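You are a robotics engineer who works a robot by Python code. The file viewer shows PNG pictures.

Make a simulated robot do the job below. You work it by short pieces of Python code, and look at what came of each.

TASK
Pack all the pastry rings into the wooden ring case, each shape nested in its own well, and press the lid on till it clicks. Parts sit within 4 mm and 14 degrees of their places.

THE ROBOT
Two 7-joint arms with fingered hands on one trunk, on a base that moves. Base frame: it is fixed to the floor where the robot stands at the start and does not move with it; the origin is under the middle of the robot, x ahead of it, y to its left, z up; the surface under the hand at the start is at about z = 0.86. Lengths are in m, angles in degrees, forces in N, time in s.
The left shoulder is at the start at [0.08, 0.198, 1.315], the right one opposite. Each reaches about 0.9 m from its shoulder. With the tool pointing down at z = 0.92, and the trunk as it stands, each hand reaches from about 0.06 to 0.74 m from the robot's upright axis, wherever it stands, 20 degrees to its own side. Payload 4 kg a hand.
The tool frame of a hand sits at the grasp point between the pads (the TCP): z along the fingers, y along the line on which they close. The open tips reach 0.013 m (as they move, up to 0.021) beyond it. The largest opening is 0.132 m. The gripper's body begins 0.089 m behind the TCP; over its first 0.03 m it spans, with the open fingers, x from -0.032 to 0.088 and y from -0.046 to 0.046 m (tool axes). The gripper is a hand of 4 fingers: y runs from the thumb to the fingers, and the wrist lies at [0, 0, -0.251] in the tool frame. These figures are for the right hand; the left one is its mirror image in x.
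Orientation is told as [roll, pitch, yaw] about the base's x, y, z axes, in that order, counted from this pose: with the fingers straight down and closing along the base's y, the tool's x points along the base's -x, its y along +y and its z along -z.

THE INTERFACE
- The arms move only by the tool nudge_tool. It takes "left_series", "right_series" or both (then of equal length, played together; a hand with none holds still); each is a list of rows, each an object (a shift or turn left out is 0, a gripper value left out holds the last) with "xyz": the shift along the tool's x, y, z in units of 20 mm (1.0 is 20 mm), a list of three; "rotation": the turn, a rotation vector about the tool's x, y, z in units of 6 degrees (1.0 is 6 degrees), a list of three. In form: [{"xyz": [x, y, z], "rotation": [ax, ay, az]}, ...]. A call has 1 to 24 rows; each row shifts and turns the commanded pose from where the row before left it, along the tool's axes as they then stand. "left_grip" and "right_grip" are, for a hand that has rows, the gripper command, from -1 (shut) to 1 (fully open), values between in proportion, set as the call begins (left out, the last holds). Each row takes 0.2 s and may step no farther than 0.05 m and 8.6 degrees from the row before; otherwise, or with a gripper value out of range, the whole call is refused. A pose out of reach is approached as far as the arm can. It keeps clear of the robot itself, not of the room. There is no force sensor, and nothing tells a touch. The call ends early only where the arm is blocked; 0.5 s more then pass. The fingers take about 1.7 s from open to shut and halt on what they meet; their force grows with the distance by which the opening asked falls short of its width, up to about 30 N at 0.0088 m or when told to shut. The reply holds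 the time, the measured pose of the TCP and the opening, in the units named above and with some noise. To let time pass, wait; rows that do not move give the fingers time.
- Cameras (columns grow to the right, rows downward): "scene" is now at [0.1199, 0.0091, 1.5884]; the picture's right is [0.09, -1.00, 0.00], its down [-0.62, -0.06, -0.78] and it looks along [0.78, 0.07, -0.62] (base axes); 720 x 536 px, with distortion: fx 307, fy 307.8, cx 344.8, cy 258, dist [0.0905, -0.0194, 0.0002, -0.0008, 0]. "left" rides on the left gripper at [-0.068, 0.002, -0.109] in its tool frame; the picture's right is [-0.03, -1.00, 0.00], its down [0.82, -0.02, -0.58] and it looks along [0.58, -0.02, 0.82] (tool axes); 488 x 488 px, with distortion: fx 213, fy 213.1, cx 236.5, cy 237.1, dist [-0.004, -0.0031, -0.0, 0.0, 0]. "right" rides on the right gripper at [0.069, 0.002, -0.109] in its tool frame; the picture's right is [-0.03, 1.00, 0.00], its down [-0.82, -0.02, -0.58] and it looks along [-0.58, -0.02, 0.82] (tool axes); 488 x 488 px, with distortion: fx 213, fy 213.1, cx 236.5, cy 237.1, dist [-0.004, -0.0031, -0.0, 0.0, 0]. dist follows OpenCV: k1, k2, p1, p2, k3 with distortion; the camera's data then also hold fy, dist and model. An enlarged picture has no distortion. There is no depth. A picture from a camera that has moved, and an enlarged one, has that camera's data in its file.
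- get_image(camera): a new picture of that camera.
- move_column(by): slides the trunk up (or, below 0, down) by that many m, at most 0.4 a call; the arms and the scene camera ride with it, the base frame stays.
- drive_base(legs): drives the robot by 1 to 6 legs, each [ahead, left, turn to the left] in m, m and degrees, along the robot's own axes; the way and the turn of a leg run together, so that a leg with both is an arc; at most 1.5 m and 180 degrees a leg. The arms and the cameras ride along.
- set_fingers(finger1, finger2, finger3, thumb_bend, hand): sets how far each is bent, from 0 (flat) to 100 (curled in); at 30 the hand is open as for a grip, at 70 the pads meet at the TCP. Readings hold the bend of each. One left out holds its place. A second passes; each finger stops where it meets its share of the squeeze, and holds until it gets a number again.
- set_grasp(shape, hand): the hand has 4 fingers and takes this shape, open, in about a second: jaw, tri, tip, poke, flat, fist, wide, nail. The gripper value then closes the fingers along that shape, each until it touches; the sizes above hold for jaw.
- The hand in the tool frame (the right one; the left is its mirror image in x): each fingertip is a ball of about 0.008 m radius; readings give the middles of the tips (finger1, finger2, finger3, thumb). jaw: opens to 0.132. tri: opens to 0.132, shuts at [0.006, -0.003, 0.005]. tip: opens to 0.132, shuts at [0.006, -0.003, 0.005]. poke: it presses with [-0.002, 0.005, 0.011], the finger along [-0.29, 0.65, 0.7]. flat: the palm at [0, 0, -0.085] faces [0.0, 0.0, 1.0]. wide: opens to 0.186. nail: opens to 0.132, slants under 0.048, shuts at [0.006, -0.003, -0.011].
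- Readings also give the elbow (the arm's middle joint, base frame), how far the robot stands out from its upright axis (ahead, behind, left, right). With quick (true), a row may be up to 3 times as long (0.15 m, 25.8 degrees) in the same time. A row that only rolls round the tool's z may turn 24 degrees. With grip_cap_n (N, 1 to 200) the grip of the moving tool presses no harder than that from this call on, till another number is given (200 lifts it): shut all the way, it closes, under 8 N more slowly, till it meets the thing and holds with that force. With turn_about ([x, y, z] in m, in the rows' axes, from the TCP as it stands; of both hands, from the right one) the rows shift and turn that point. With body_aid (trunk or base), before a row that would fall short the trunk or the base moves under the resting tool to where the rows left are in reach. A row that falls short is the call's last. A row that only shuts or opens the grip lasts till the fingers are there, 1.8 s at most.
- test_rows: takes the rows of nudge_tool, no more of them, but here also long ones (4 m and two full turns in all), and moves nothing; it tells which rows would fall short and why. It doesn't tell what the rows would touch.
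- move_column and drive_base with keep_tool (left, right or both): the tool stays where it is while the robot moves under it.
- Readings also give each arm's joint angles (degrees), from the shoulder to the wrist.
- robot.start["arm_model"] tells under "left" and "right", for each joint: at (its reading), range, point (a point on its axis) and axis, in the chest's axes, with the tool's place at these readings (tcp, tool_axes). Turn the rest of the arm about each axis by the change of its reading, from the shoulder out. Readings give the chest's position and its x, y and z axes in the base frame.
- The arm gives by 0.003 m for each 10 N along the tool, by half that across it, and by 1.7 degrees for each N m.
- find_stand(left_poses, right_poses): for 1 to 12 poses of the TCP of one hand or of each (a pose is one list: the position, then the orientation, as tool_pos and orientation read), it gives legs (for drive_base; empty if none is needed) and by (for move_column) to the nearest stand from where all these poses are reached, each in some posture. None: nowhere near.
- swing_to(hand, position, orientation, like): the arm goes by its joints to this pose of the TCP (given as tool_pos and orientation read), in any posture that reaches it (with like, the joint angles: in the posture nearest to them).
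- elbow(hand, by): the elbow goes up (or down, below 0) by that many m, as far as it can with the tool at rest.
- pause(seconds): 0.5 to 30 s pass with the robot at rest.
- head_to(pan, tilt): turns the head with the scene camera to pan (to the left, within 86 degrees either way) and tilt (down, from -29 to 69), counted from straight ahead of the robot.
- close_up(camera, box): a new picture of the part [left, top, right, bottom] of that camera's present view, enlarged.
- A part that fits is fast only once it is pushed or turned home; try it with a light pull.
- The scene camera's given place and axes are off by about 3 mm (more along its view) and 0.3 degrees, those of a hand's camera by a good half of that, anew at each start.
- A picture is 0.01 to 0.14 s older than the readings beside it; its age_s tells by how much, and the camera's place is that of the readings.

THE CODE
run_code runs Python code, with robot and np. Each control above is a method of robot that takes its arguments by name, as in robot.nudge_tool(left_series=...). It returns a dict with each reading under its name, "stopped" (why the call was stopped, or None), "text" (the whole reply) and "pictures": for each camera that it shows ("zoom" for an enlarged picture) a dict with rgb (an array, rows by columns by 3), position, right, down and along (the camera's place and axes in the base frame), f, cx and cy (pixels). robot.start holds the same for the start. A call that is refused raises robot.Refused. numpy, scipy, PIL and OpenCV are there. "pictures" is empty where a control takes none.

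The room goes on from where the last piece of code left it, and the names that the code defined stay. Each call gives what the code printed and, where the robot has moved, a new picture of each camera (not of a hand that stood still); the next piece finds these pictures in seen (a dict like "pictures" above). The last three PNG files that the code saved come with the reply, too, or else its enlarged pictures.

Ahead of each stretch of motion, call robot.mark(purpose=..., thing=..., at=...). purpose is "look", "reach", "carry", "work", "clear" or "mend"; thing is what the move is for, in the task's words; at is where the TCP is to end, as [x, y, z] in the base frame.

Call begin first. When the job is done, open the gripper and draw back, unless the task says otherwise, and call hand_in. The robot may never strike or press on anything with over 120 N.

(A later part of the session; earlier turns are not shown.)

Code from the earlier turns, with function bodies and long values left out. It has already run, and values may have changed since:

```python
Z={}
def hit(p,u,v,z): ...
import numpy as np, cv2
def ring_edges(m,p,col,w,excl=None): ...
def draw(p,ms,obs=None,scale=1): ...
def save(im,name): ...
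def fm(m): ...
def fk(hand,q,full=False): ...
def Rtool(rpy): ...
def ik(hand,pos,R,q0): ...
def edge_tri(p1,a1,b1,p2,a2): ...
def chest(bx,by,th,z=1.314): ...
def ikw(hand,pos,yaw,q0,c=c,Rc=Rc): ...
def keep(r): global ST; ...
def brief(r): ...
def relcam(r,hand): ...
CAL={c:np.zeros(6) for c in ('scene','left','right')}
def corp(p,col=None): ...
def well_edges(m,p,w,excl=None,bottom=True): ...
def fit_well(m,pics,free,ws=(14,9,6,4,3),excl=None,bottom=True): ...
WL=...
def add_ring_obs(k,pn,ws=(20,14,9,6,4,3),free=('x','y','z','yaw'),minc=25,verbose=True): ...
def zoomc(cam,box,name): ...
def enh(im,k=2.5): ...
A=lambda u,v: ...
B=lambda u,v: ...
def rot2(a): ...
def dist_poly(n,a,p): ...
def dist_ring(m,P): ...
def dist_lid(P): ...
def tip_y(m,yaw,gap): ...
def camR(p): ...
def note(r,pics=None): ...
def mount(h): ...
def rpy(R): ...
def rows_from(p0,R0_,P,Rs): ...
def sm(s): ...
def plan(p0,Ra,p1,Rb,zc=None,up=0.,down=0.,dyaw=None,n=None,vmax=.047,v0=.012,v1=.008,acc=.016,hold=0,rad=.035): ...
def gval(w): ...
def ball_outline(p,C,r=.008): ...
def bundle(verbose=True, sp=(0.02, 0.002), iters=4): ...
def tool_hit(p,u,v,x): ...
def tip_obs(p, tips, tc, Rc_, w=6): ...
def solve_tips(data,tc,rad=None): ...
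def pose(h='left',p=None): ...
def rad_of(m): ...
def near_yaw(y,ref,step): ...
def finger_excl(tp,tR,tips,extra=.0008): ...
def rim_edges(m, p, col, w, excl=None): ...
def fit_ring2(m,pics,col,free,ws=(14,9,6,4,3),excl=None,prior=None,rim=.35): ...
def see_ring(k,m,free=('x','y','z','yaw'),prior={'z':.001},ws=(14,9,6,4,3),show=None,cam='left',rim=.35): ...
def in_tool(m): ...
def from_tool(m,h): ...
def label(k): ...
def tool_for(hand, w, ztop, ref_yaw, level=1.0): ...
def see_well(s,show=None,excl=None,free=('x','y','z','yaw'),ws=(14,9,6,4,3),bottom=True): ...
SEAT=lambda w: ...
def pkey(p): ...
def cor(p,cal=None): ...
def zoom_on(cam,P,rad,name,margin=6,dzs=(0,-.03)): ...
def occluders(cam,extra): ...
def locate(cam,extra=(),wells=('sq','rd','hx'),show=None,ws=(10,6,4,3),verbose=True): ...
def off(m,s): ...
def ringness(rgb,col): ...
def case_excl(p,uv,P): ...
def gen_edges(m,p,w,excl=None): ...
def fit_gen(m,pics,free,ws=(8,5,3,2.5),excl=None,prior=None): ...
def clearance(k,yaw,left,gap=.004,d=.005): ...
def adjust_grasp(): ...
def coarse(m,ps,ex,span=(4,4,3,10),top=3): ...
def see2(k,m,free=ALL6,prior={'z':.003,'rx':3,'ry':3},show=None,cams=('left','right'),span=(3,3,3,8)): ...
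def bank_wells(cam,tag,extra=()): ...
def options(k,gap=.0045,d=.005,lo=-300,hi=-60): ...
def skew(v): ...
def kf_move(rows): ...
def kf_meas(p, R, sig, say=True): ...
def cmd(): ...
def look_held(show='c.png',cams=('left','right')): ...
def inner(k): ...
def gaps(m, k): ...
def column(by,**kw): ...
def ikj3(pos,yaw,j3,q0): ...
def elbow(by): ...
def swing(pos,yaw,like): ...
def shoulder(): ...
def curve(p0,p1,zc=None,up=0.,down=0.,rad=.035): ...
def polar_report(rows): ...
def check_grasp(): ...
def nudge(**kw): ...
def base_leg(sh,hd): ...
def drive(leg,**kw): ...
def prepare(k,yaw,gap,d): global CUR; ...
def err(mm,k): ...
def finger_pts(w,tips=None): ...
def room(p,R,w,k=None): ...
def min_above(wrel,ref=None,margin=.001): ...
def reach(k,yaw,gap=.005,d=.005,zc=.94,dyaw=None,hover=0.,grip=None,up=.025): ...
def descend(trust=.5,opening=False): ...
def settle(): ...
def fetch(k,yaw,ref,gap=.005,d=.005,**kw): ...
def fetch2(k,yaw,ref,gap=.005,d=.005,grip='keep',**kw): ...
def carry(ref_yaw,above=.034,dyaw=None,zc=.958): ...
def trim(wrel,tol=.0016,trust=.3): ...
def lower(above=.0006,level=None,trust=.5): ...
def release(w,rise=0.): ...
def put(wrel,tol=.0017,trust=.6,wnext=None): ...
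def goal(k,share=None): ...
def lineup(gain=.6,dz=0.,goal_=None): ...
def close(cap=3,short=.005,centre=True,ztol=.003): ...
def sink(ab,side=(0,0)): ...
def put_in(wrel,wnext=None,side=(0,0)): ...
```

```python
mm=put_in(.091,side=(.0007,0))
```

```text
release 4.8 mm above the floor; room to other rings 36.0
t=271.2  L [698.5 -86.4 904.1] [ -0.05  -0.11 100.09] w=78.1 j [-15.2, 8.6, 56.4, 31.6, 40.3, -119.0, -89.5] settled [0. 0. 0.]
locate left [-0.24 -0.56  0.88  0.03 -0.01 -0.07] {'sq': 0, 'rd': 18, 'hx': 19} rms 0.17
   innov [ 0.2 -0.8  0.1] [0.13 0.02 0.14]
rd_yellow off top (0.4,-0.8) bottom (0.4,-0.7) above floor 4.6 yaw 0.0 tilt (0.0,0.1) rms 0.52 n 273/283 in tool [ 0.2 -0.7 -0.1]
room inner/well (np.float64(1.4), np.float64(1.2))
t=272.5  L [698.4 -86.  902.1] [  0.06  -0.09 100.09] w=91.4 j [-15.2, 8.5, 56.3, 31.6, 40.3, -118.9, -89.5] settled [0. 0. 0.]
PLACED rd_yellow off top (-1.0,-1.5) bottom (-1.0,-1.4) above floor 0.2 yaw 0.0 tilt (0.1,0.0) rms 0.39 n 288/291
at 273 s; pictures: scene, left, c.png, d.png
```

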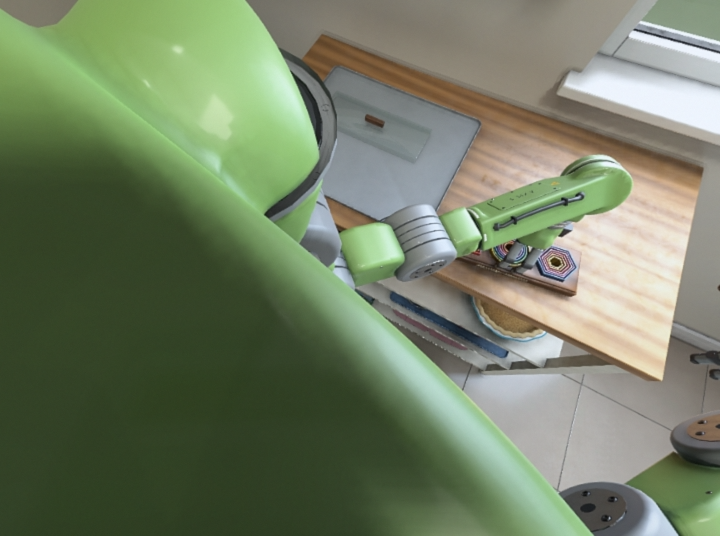

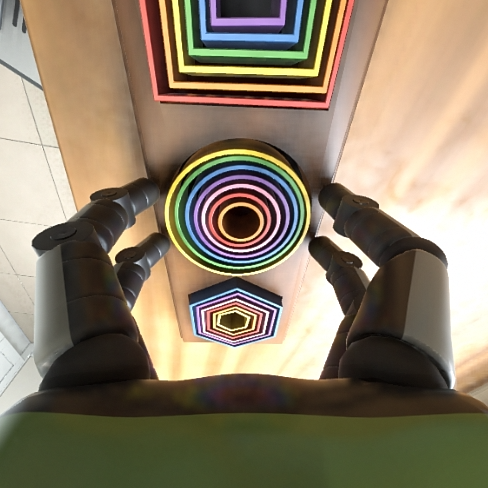

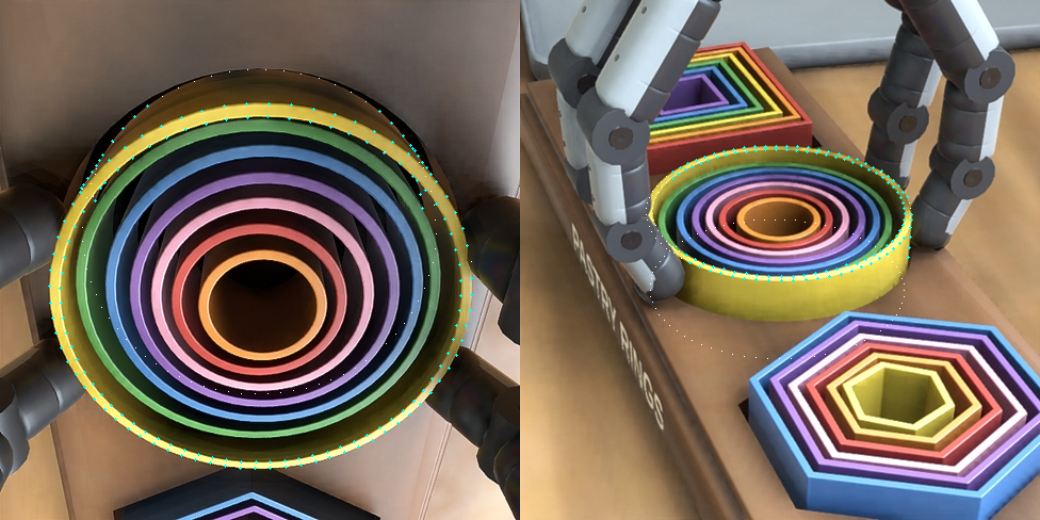

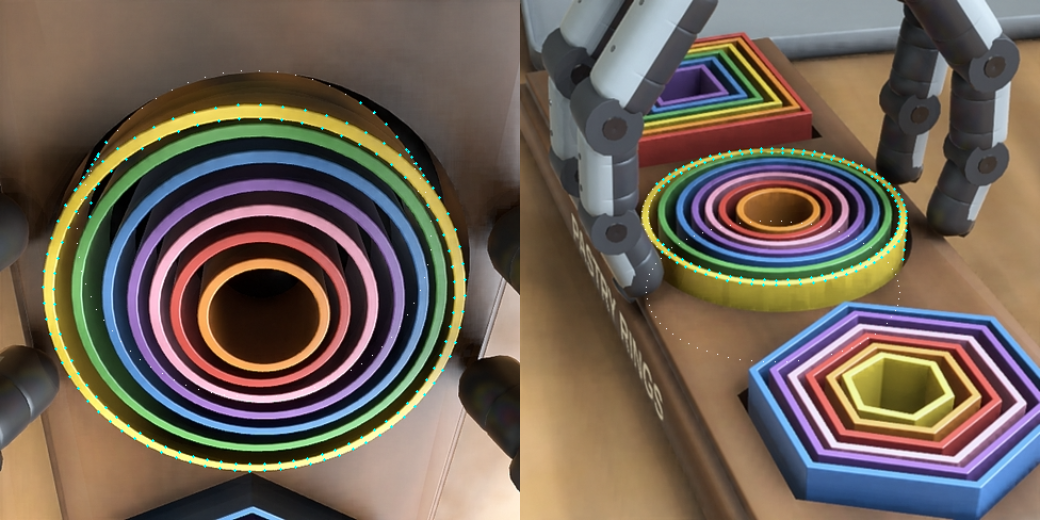

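```python
import glob,re
src=''
for i in range(1,15):
    try: src+= '\n#### lib%d\n'%i+open('lib%d.py'%i).read()
    except Exception as e: print(i,e)
def last_def(name):
    ms=list(re.finditer(r'^def %s\(.*?(?=^\S)'%name, src+'\nX', flags=re.S|re.M))
    return ms[-1].group(0) if ms else None
for n in ['cmd','pose','plan','rows_from','locate','kf_meas','kf_move','zoom_on','zoom','cor','pr','ray','save','note','keep','see2','off','column','drive','Rtool']:
    print(last_def(n))
```

```text
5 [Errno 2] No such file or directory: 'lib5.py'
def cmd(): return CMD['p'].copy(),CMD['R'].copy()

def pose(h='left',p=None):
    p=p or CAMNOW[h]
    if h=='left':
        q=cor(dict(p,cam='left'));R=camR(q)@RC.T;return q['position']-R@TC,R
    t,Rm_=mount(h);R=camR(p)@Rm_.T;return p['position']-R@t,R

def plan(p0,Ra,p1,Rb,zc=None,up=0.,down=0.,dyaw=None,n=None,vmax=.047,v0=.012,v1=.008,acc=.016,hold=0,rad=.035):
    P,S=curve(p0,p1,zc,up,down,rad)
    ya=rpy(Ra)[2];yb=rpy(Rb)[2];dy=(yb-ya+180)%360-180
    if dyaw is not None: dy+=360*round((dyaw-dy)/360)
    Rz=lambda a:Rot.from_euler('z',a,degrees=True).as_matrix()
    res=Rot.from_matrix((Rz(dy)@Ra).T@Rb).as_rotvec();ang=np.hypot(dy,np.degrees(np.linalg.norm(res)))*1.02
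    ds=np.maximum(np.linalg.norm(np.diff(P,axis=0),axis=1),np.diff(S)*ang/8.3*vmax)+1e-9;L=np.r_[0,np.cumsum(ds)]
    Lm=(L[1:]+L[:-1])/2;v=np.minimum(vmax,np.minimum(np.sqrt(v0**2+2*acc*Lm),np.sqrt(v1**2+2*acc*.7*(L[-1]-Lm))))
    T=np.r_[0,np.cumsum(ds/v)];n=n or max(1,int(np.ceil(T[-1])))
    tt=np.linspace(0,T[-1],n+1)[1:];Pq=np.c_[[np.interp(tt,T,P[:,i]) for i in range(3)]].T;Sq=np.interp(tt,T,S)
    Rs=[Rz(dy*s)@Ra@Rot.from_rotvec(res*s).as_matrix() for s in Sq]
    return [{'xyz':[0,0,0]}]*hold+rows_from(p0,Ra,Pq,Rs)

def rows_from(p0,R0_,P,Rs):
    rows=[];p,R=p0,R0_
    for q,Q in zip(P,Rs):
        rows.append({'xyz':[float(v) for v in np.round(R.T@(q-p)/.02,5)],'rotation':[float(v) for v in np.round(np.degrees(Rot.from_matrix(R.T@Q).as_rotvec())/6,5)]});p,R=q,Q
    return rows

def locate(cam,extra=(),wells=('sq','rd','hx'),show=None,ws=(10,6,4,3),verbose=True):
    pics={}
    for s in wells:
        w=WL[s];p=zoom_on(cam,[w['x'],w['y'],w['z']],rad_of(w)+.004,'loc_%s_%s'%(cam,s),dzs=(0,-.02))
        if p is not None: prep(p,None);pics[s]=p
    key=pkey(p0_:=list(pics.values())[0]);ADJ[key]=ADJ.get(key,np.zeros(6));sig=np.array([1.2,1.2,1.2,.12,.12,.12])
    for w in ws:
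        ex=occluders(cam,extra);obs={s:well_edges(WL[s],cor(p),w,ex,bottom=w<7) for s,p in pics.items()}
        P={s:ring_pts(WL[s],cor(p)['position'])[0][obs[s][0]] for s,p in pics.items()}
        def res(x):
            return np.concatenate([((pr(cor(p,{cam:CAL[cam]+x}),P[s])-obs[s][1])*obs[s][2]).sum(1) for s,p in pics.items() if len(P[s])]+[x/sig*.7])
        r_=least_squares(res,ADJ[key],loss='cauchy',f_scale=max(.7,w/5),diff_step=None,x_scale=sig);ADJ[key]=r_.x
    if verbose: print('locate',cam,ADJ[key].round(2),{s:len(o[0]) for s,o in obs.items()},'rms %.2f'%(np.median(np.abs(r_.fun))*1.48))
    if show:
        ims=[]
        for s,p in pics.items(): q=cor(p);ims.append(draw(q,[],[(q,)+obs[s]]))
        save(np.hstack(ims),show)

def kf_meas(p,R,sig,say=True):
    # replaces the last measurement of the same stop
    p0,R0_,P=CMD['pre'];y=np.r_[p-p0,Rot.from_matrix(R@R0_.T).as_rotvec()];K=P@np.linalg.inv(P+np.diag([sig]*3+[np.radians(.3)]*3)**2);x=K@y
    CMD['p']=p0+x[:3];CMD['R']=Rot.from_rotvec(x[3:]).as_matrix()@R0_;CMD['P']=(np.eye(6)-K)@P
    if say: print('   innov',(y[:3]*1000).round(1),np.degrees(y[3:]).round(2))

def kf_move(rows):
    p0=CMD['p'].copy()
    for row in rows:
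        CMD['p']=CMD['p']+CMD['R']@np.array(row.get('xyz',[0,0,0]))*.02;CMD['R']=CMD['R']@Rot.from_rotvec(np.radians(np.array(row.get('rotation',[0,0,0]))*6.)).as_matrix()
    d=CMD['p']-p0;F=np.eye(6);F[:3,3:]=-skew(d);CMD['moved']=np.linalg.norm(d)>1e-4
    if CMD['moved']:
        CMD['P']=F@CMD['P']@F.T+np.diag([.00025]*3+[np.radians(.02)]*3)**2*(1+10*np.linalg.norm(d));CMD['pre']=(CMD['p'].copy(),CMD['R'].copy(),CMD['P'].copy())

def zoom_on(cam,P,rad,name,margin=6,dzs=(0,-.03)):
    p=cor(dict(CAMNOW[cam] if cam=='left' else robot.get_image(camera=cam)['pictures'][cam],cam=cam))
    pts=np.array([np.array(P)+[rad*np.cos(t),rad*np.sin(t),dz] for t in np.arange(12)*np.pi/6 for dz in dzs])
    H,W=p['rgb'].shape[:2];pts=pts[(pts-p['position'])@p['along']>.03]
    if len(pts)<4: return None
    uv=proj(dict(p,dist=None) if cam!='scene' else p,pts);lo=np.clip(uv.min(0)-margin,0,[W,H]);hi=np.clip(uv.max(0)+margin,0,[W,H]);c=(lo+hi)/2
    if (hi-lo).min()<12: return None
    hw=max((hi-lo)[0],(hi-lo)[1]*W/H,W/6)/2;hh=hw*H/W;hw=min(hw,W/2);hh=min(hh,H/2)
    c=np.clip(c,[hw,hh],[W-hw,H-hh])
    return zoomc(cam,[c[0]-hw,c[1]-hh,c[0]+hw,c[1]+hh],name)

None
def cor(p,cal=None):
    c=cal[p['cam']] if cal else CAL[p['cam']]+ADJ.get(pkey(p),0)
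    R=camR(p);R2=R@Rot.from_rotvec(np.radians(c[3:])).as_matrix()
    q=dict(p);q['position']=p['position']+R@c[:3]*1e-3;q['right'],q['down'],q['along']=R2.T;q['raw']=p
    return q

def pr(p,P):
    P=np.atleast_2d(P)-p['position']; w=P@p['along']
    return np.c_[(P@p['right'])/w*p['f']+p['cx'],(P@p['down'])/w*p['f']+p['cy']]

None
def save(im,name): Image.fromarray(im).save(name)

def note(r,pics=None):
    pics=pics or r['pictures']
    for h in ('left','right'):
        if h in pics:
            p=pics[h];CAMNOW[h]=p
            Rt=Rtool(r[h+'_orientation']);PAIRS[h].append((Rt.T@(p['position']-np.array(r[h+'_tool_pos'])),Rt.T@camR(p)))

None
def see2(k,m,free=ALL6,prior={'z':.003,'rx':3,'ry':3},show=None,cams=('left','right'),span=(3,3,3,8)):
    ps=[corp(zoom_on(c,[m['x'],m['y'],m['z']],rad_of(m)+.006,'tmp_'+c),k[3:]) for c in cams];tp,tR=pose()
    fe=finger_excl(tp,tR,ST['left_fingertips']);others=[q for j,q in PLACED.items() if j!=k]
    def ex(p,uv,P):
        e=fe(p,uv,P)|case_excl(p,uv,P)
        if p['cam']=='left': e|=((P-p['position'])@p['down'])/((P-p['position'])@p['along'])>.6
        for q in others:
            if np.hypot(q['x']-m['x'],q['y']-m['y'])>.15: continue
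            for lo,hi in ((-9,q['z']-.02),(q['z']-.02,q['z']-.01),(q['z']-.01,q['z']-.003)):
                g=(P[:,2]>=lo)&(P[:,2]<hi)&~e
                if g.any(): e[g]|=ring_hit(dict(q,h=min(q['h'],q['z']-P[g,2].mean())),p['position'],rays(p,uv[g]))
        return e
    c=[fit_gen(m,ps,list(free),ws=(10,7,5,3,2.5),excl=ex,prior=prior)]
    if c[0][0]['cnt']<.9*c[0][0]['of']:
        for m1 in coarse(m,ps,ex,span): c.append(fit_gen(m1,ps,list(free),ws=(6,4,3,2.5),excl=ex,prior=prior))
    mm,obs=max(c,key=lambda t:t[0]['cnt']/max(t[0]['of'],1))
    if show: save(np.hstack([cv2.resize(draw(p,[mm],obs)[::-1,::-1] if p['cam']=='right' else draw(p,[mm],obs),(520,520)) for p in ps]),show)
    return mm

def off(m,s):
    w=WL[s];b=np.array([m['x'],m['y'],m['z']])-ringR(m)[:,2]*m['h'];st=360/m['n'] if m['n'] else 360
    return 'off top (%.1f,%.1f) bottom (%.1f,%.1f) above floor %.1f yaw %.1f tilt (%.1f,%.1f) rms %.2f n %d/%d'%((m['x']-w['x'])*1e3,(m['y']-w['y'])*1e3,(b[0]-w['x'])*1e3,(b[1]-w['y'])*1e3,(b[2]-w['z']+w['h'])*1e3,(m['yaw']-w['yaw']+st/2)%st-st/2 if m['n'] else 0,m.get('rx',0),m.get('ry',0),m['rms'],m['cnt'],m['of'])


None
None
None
at 273 s; pictures: none, as the robot has not moved
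```

```python
from PIL import Image
for c in ['scene','left','right']:
    p=robot.get_image(camera=c)['pictures'][c]
    Image.fromarray(p['rgb']).resize((p['rgb'].shape[1]*2,p['rgb'].shape[0]*2),Image.LANCZOS).save('now_%s.png'%c)
```

```text
at 273 s; pictures: now_scene.png, now_left.png, now_right.png
```

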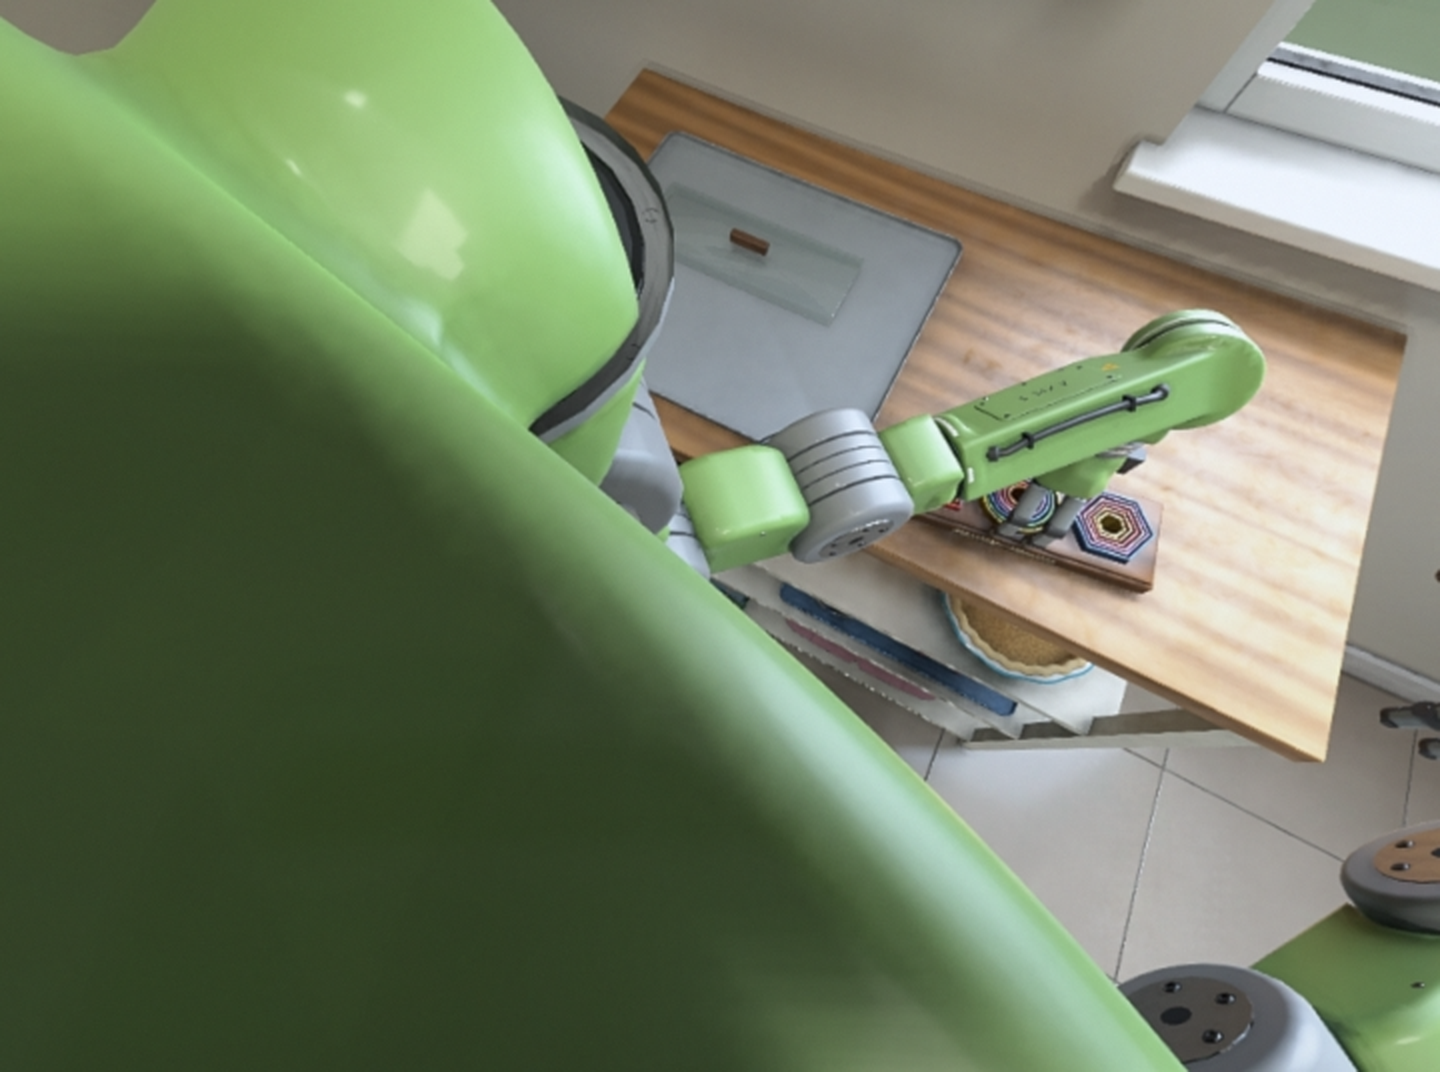

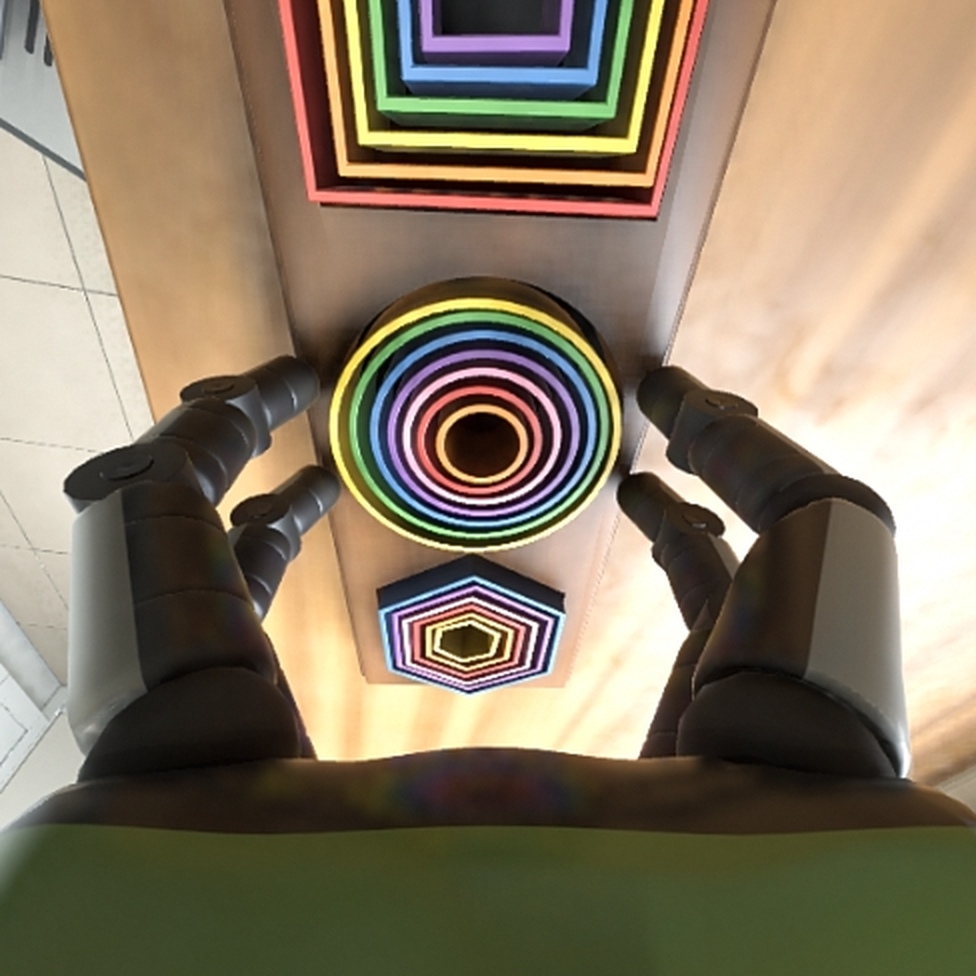

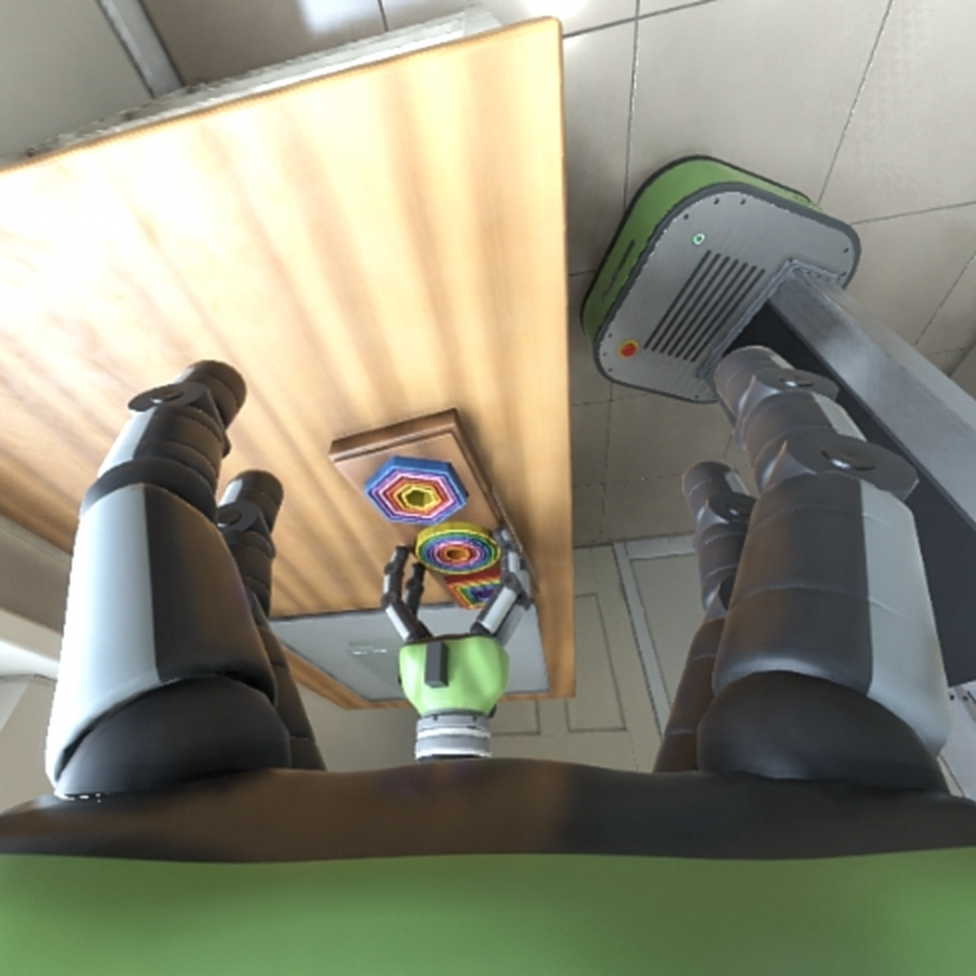

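```python
for n in ['l8_end','l8_far','r8_case','s8_case','s1_case','r_b','l1_c','l6_all','l7_all','l1_lid','s_a','s_b']:
    print(n,Z[n]['rgb'].shape,Z[n].get('cam'),np.round(Z[n]['position'],3),round(Z[n]['f']))
save(Z['l8_end']['rgb'],'a.png');save(Z['l8_far']['rgb'],'b.png');save(Z['r8_case']['rgb'],'c.png')
print(CAL)
print([k for k in Z if not k.startswith('tmp') and not k.startswith('loc')])
```

```text
l8_end (488, 488, 3) left [0.672 0.08  1.041] 492
l8_far (488, 488, 3) left [0.672 0.08  1.041] 861
r8_case (488, 488, 3) right [ 0.618 -0.48   1.131] 798
s8_case (540, 720, 3) scene [0.237 0.104 1.598] 1342
s1_case (540, 720, 3) scene [0.364 0.122 1.588] 1250
r_b (488, 488, 3) right [ 0.547 -0.022  1.096] 648
l1_c (488, 488, 3) left [0.86  0.161 1.095] 563
l6_all (488, 488, 3) left [0.856 0.365 1.044] 205
l7_all (488, 488, 3) left [0.85  0.336 1.041] 205
l1_lid (488, 488, 3) left [0.86  0.161 1.095] 597
s_a (540, 720, 3) scene [0.12  0.009 1.588] 1862
s_b (540, 720, 3) scene [0.12  0.009 1.588] 1853
{'scene': array([-1.7126, -3.0791,  1.7448,  0.2361, -0.0128, -0.0559]), 'left': array([-1.6285, -0.8665, -0.0823, -0.0217,  0.0166,  0.0411]), 'right': array([-1.47  ,  1.1258,  4.6176, -0.0029,  0.0152,  0.0818])}
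['s_a', 's_b', 's_c', 's_d', 'r_a', 'r_b', 's_case', 's_all', 'l_base', 's_shelf', 'l_base2', 'l_shelf', 's1_case', 'r1_hex', 'l1_a', 'r1_rd', 'l1_b', 'l1_c', 's1_b', 's1_c', 'l1_lid', 'l1_lid2', 'l2_a', 'r2_a', 's2_a', 'l2_b', 'l2_c', 'r2_b', 's2_b', 'l5_sq', 'l5_rd', 'r5_sq', 'r5_rd', 'r5_hx', 'l6_all', 'l7_all', 'l8_end', 'l8_far', 'r8_case', 's8_case']
at 273 s; pictures: a.png, b.png, c.png
```

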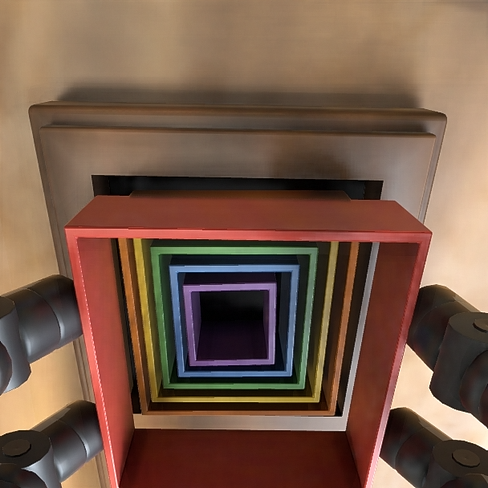

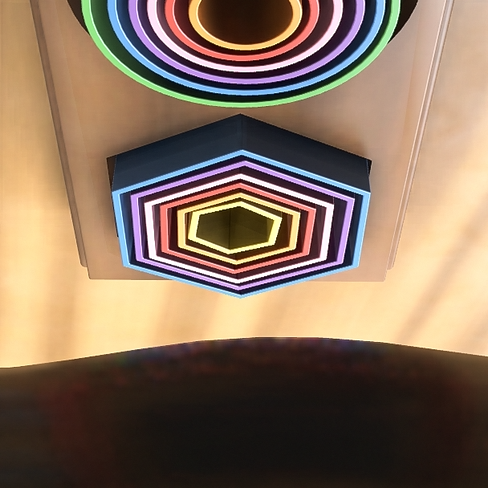

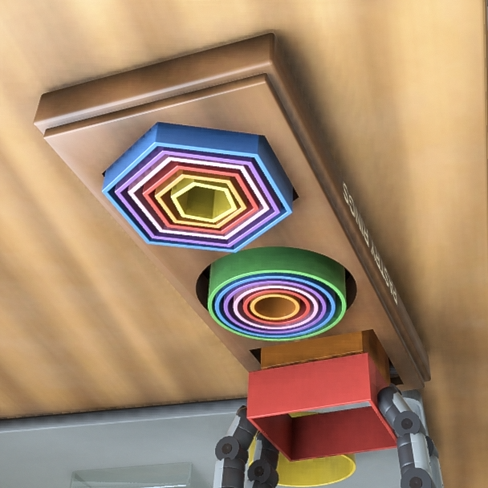

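```python
def big(p,box,k,name,e=False):
    x0,y0,x1,y1=box;im=p['rgb'][y0:y1,x0:x1]
    if e: im=enh(p['rgb'],2)[y0:y1,x0:x1]
    im=cv2.resize(im,None,fx=k,fy=k,interpolation=cv2.INTER_CUBIC).copy()
    for x in range((x0+19)//20*20,x1,20):
        X=int((x-x0+.5)*k-.5);cv2.line(im,(X,0),(X,8),(0,255,255),1);cv2.putText(im,str(x),(X+2,20),0,.4,(0,255,255),1)
    for y in range((y0+19)//20*20,y1,20):
        Y=int((y-y0+.5)*k-.5);cv2.line(im,(0,Y),(8,Y),(0,255,255),1);cv2.putText(im,str(y),(10,Y+4),0,.4,(0,255,255),1)
    if name: save(im,name)
    return im
zoomc('right',[160,195,245,280],'r9_end');zoomc('right',[160,200,280,320],'r9_all')
big(Z['r9_end'],(0,0,488,488),2,'a.png');big(Z['r9_all'],(0,0,488,488),2,'b.png');big(Z['l8_end'],(0,60,488,260),3,'c.png')
```

```text
at 273 s; pictures: a.png, b.png, c.png
```

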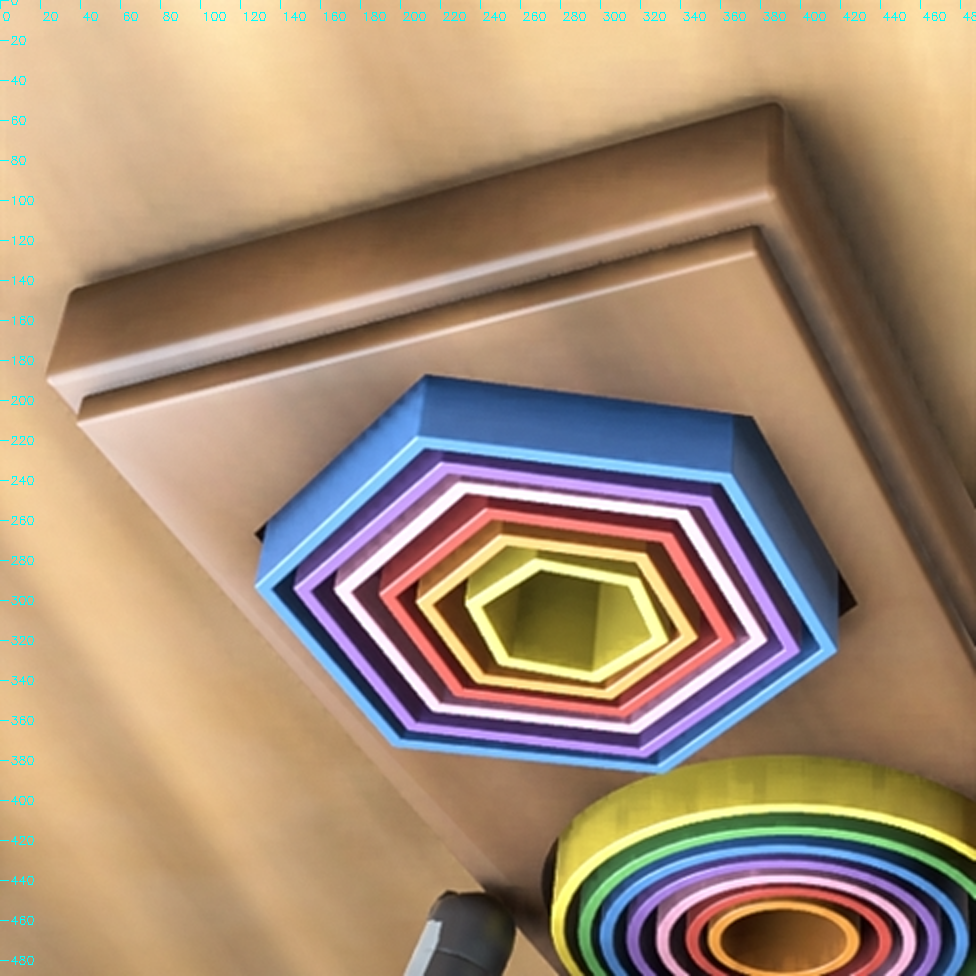

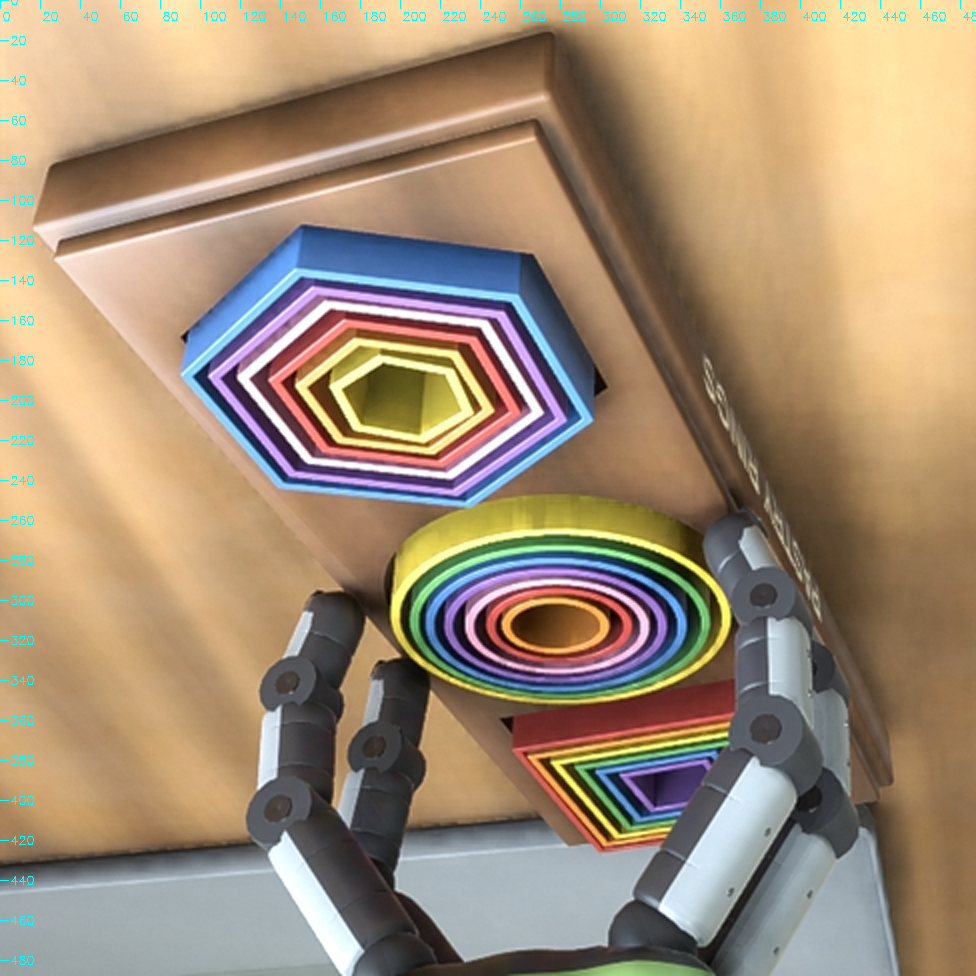

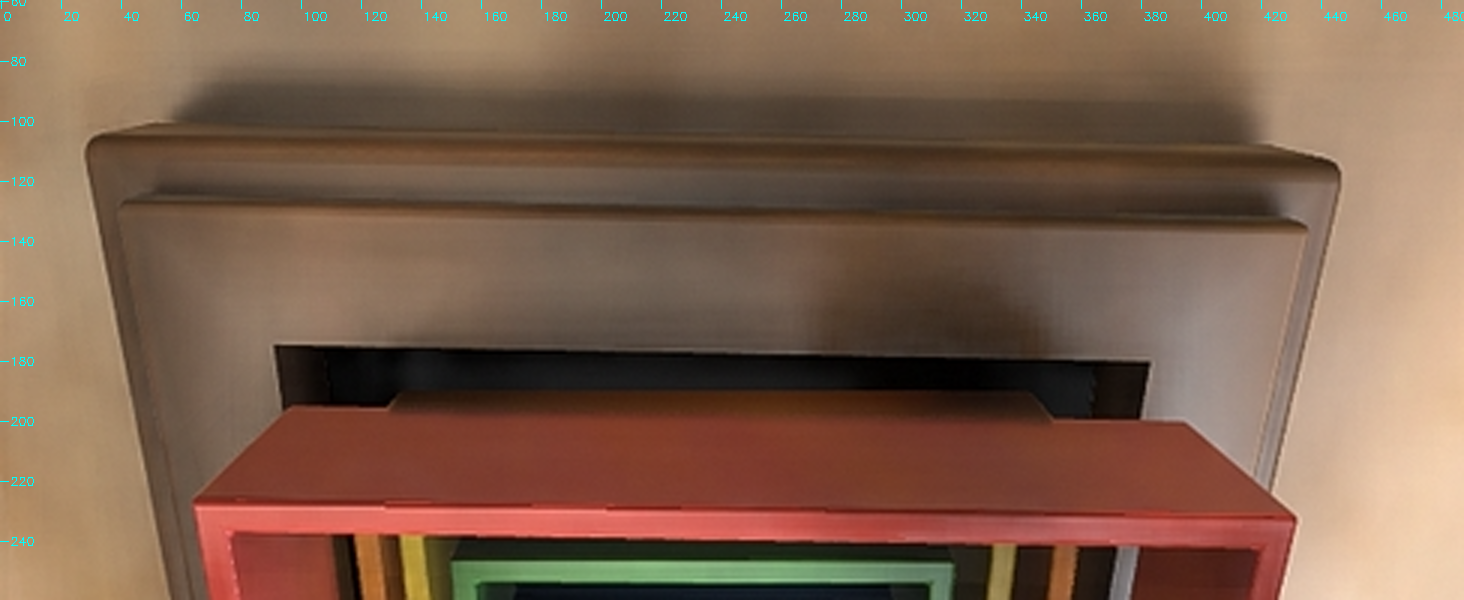

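```python
cy_=np.radians(9.457);CX=np.array([np.cos(cy_),np.sin(cy_),0]);CY=np.array([-np.sin(cy_),np.cos(cy_),0])
C0=np.array([WL['rd']['x'],WL['rd']['y'],WL['rd']['z']])
def cf(P): d=np.array(P)-C0;return np.round(np.array([d@CX,d@CY,d[2]])*1000,1)
for s in WL: print(s,cf([WL[s]['x'],WL[s]['y'],WL[s]['z']]))
zt=WL['rd']['z']
p=cor(Z['l8_end'])
for n,(u,v),z in [('well',(91.3,174.7),zt),('well',(382.7,180.3),zt),('step',(38.7,127),zt),('step',(436,134),zt),('outer',(27.7,105.3),zt-.005),('outer',(447.3,113.7),zt-.005)]:
    print('l8_end',n,cf(hit(p,u,v,z)))
p=cor(Z['r9_end'])
for n,(u,v),z in [('well',(255,535),zt),('well',(857,603),zt),('well',(427,375),zt),('well',(752,417),zt),('step',(77,424),zt),('step',(757,248),zt),('stepb',(83,398),zt-.005),('stepb',(757,226),zt-.005),('outer',(45,379),zt-.005),('outer',(777,193),zt-.005),('outerb',(70,290),zt-.028),('outerb',(782,100),zt-.028)]:
    print('r9_end',n,cf(hit(p,(u-.5)/2,(v-.5)/2,z)))
big(Z['l8_far'],(0,100,488,320),3,'c.png')
big(Z['l1_lid'],(0,0,488,488),2,'a.png',True);big(Z['l1_lid2'],(0,0,488,488),2,'b.png')
```

```text
sq [  0. 101.   0.]
rd [0. 0. 0.]
hx [   0.  -103.1    0. ]
l8_end well [-40.9 142.    0. ]
l8_end well [ 40.9 142.    0. ]
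l8_end step [-53.2 153.3   0. ]
l8_end step [ 53.  153.6   0. ]
l8_end outer [-56.8 157.9  -5. ]
l8_end outer [ 56.7 158.   -5. ]
r9_end well [  41.  -126.3    0. ]
r9_end well [-41.  -79.7   0. ]
r9_end well [  -0.2 -150.1    0. ]
r9_end well [ -40.9 -126.5    0. ]
r9_end step [  52.7 -157.3    0. ]
r9_end step [ -53.6 -158.1    0. ]
r9_end stepb [  52.7 -157.5   -5. ]
r9_end stepb [ -53.3 -157.5   -5. ]
r9_end outer [  55.7 -162.9   -5. ]
r9_end outer [ -58.  -162.3   -5. ]
r9_end outerb [  59.3 -159.3  -28. ]
r9_end outerb [ -57.1 -159.2  -28. ]
at 273 s; pictures: c.png, a.png, b.png
```

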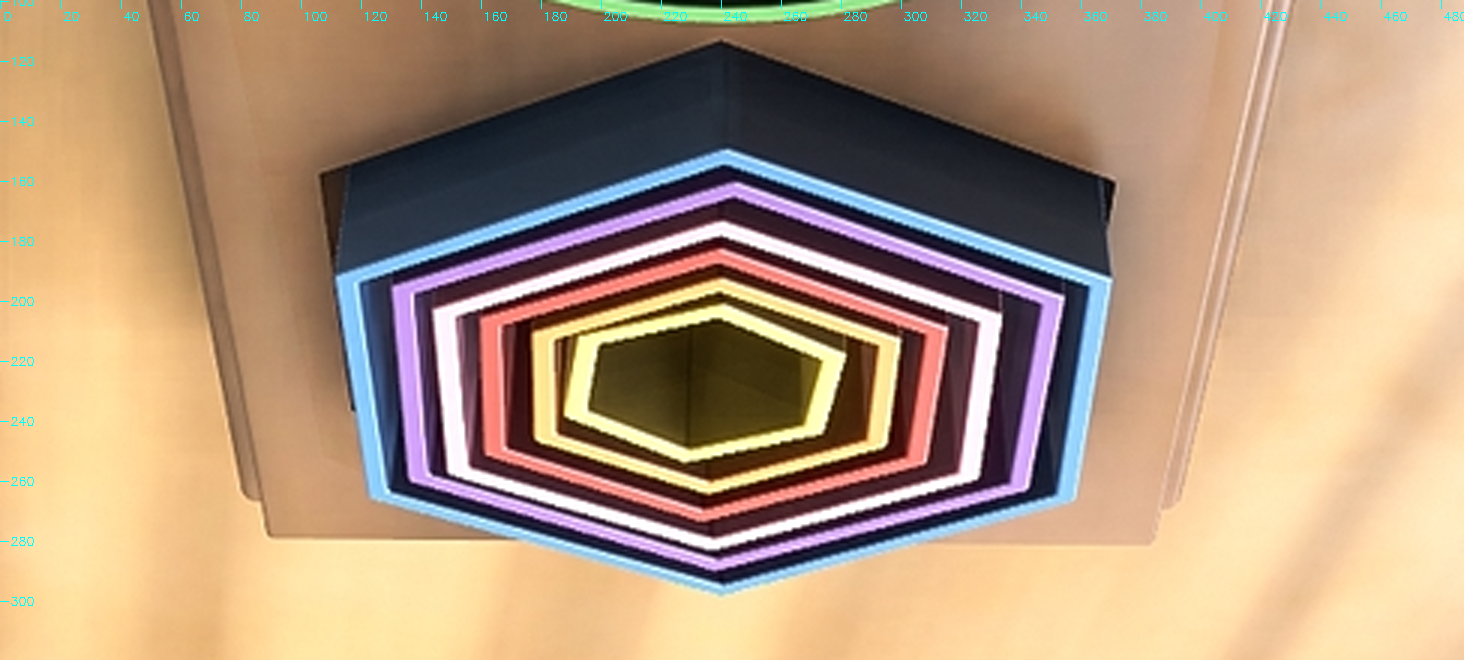

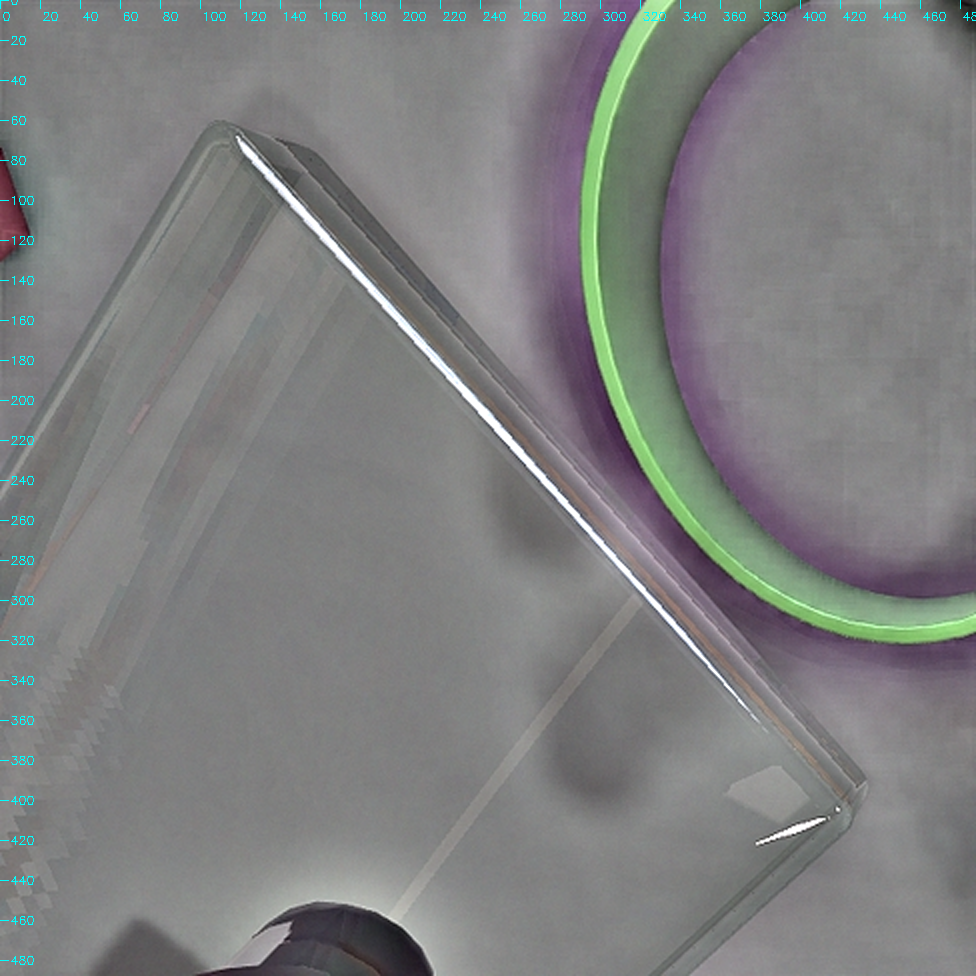

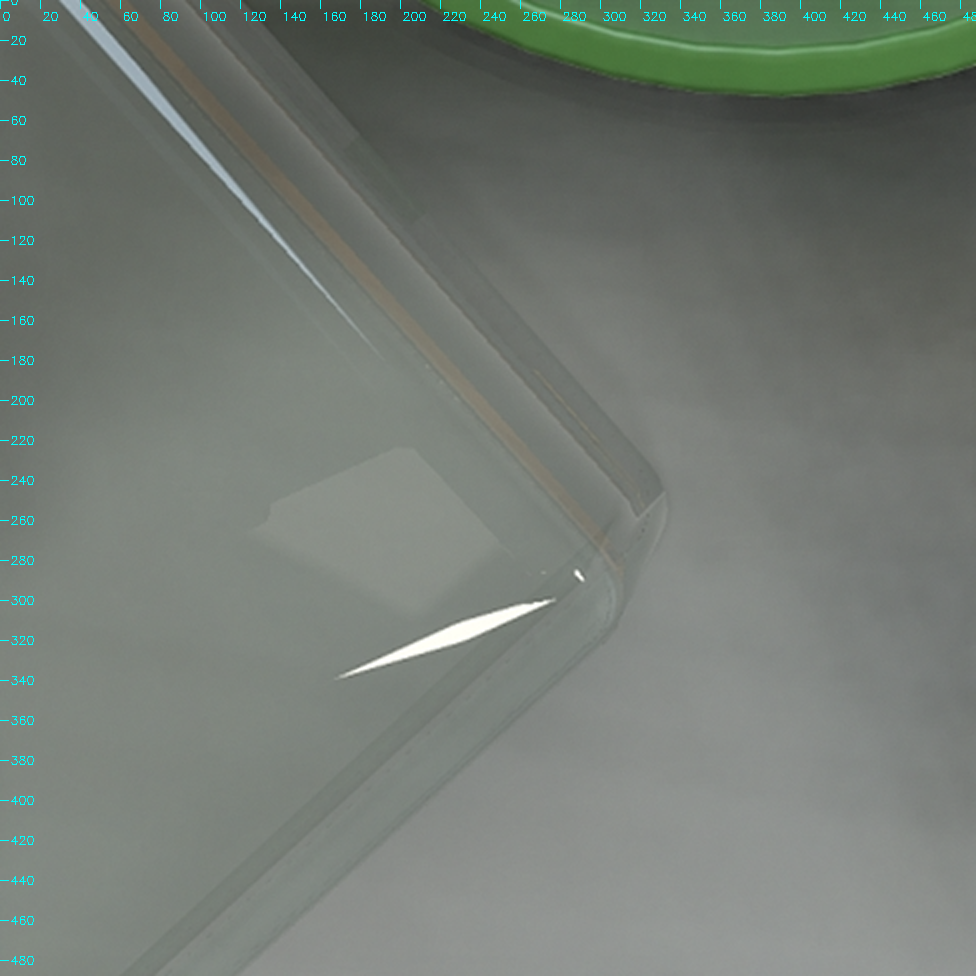

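```python
p=cor(Z['l8_far'])
for n,(u,v),z in [('well',(320,173),zt),('well',(1116,182),zt),('step',(268,538),zt),('step',(1155,545),zt)]:
    print('l8_far',n,cf(hit(p,(u-1)/3,100+(v-1)/3,z)))
CASE=C0+CY*(-.0021)
print(CASE)
zoomc('scene',[320,80,440,170],'s9_lid')
big(Z['s9_lid'],(0,0,720,540),2,'a.png',True);big(Z['l6_all'],(0,0,488,488),2,'b.png');big(Z['l7_all'],(0,0,488,488),2,'c.png')
print(ST['left_joint angles'],ST['left_fingertips'],ST['left_width'])
```

```text
l8_far well [-40.9 -79.3   0. ]
l8_far well [ 41.  -79.5   0. ]
l8_far step [ -53.2 -156.7    0. ]
l8_far step [  53.4 -156.5    0. ]
[ 0.6988 -0.0878  0.8889]
[-15.2, 8.5, 56.3, 31.6, 40.3, -118.9, -89.5] [[-0.0183, 0.0543, 0.0058], [0.018, 0.0527, 0.0053], [0.018, -0.0557, 0.0052], [-0.0191, -0.0531, 0.005]] 0.0914
at 273 s; pictures: a.png, b.png, c.png
```

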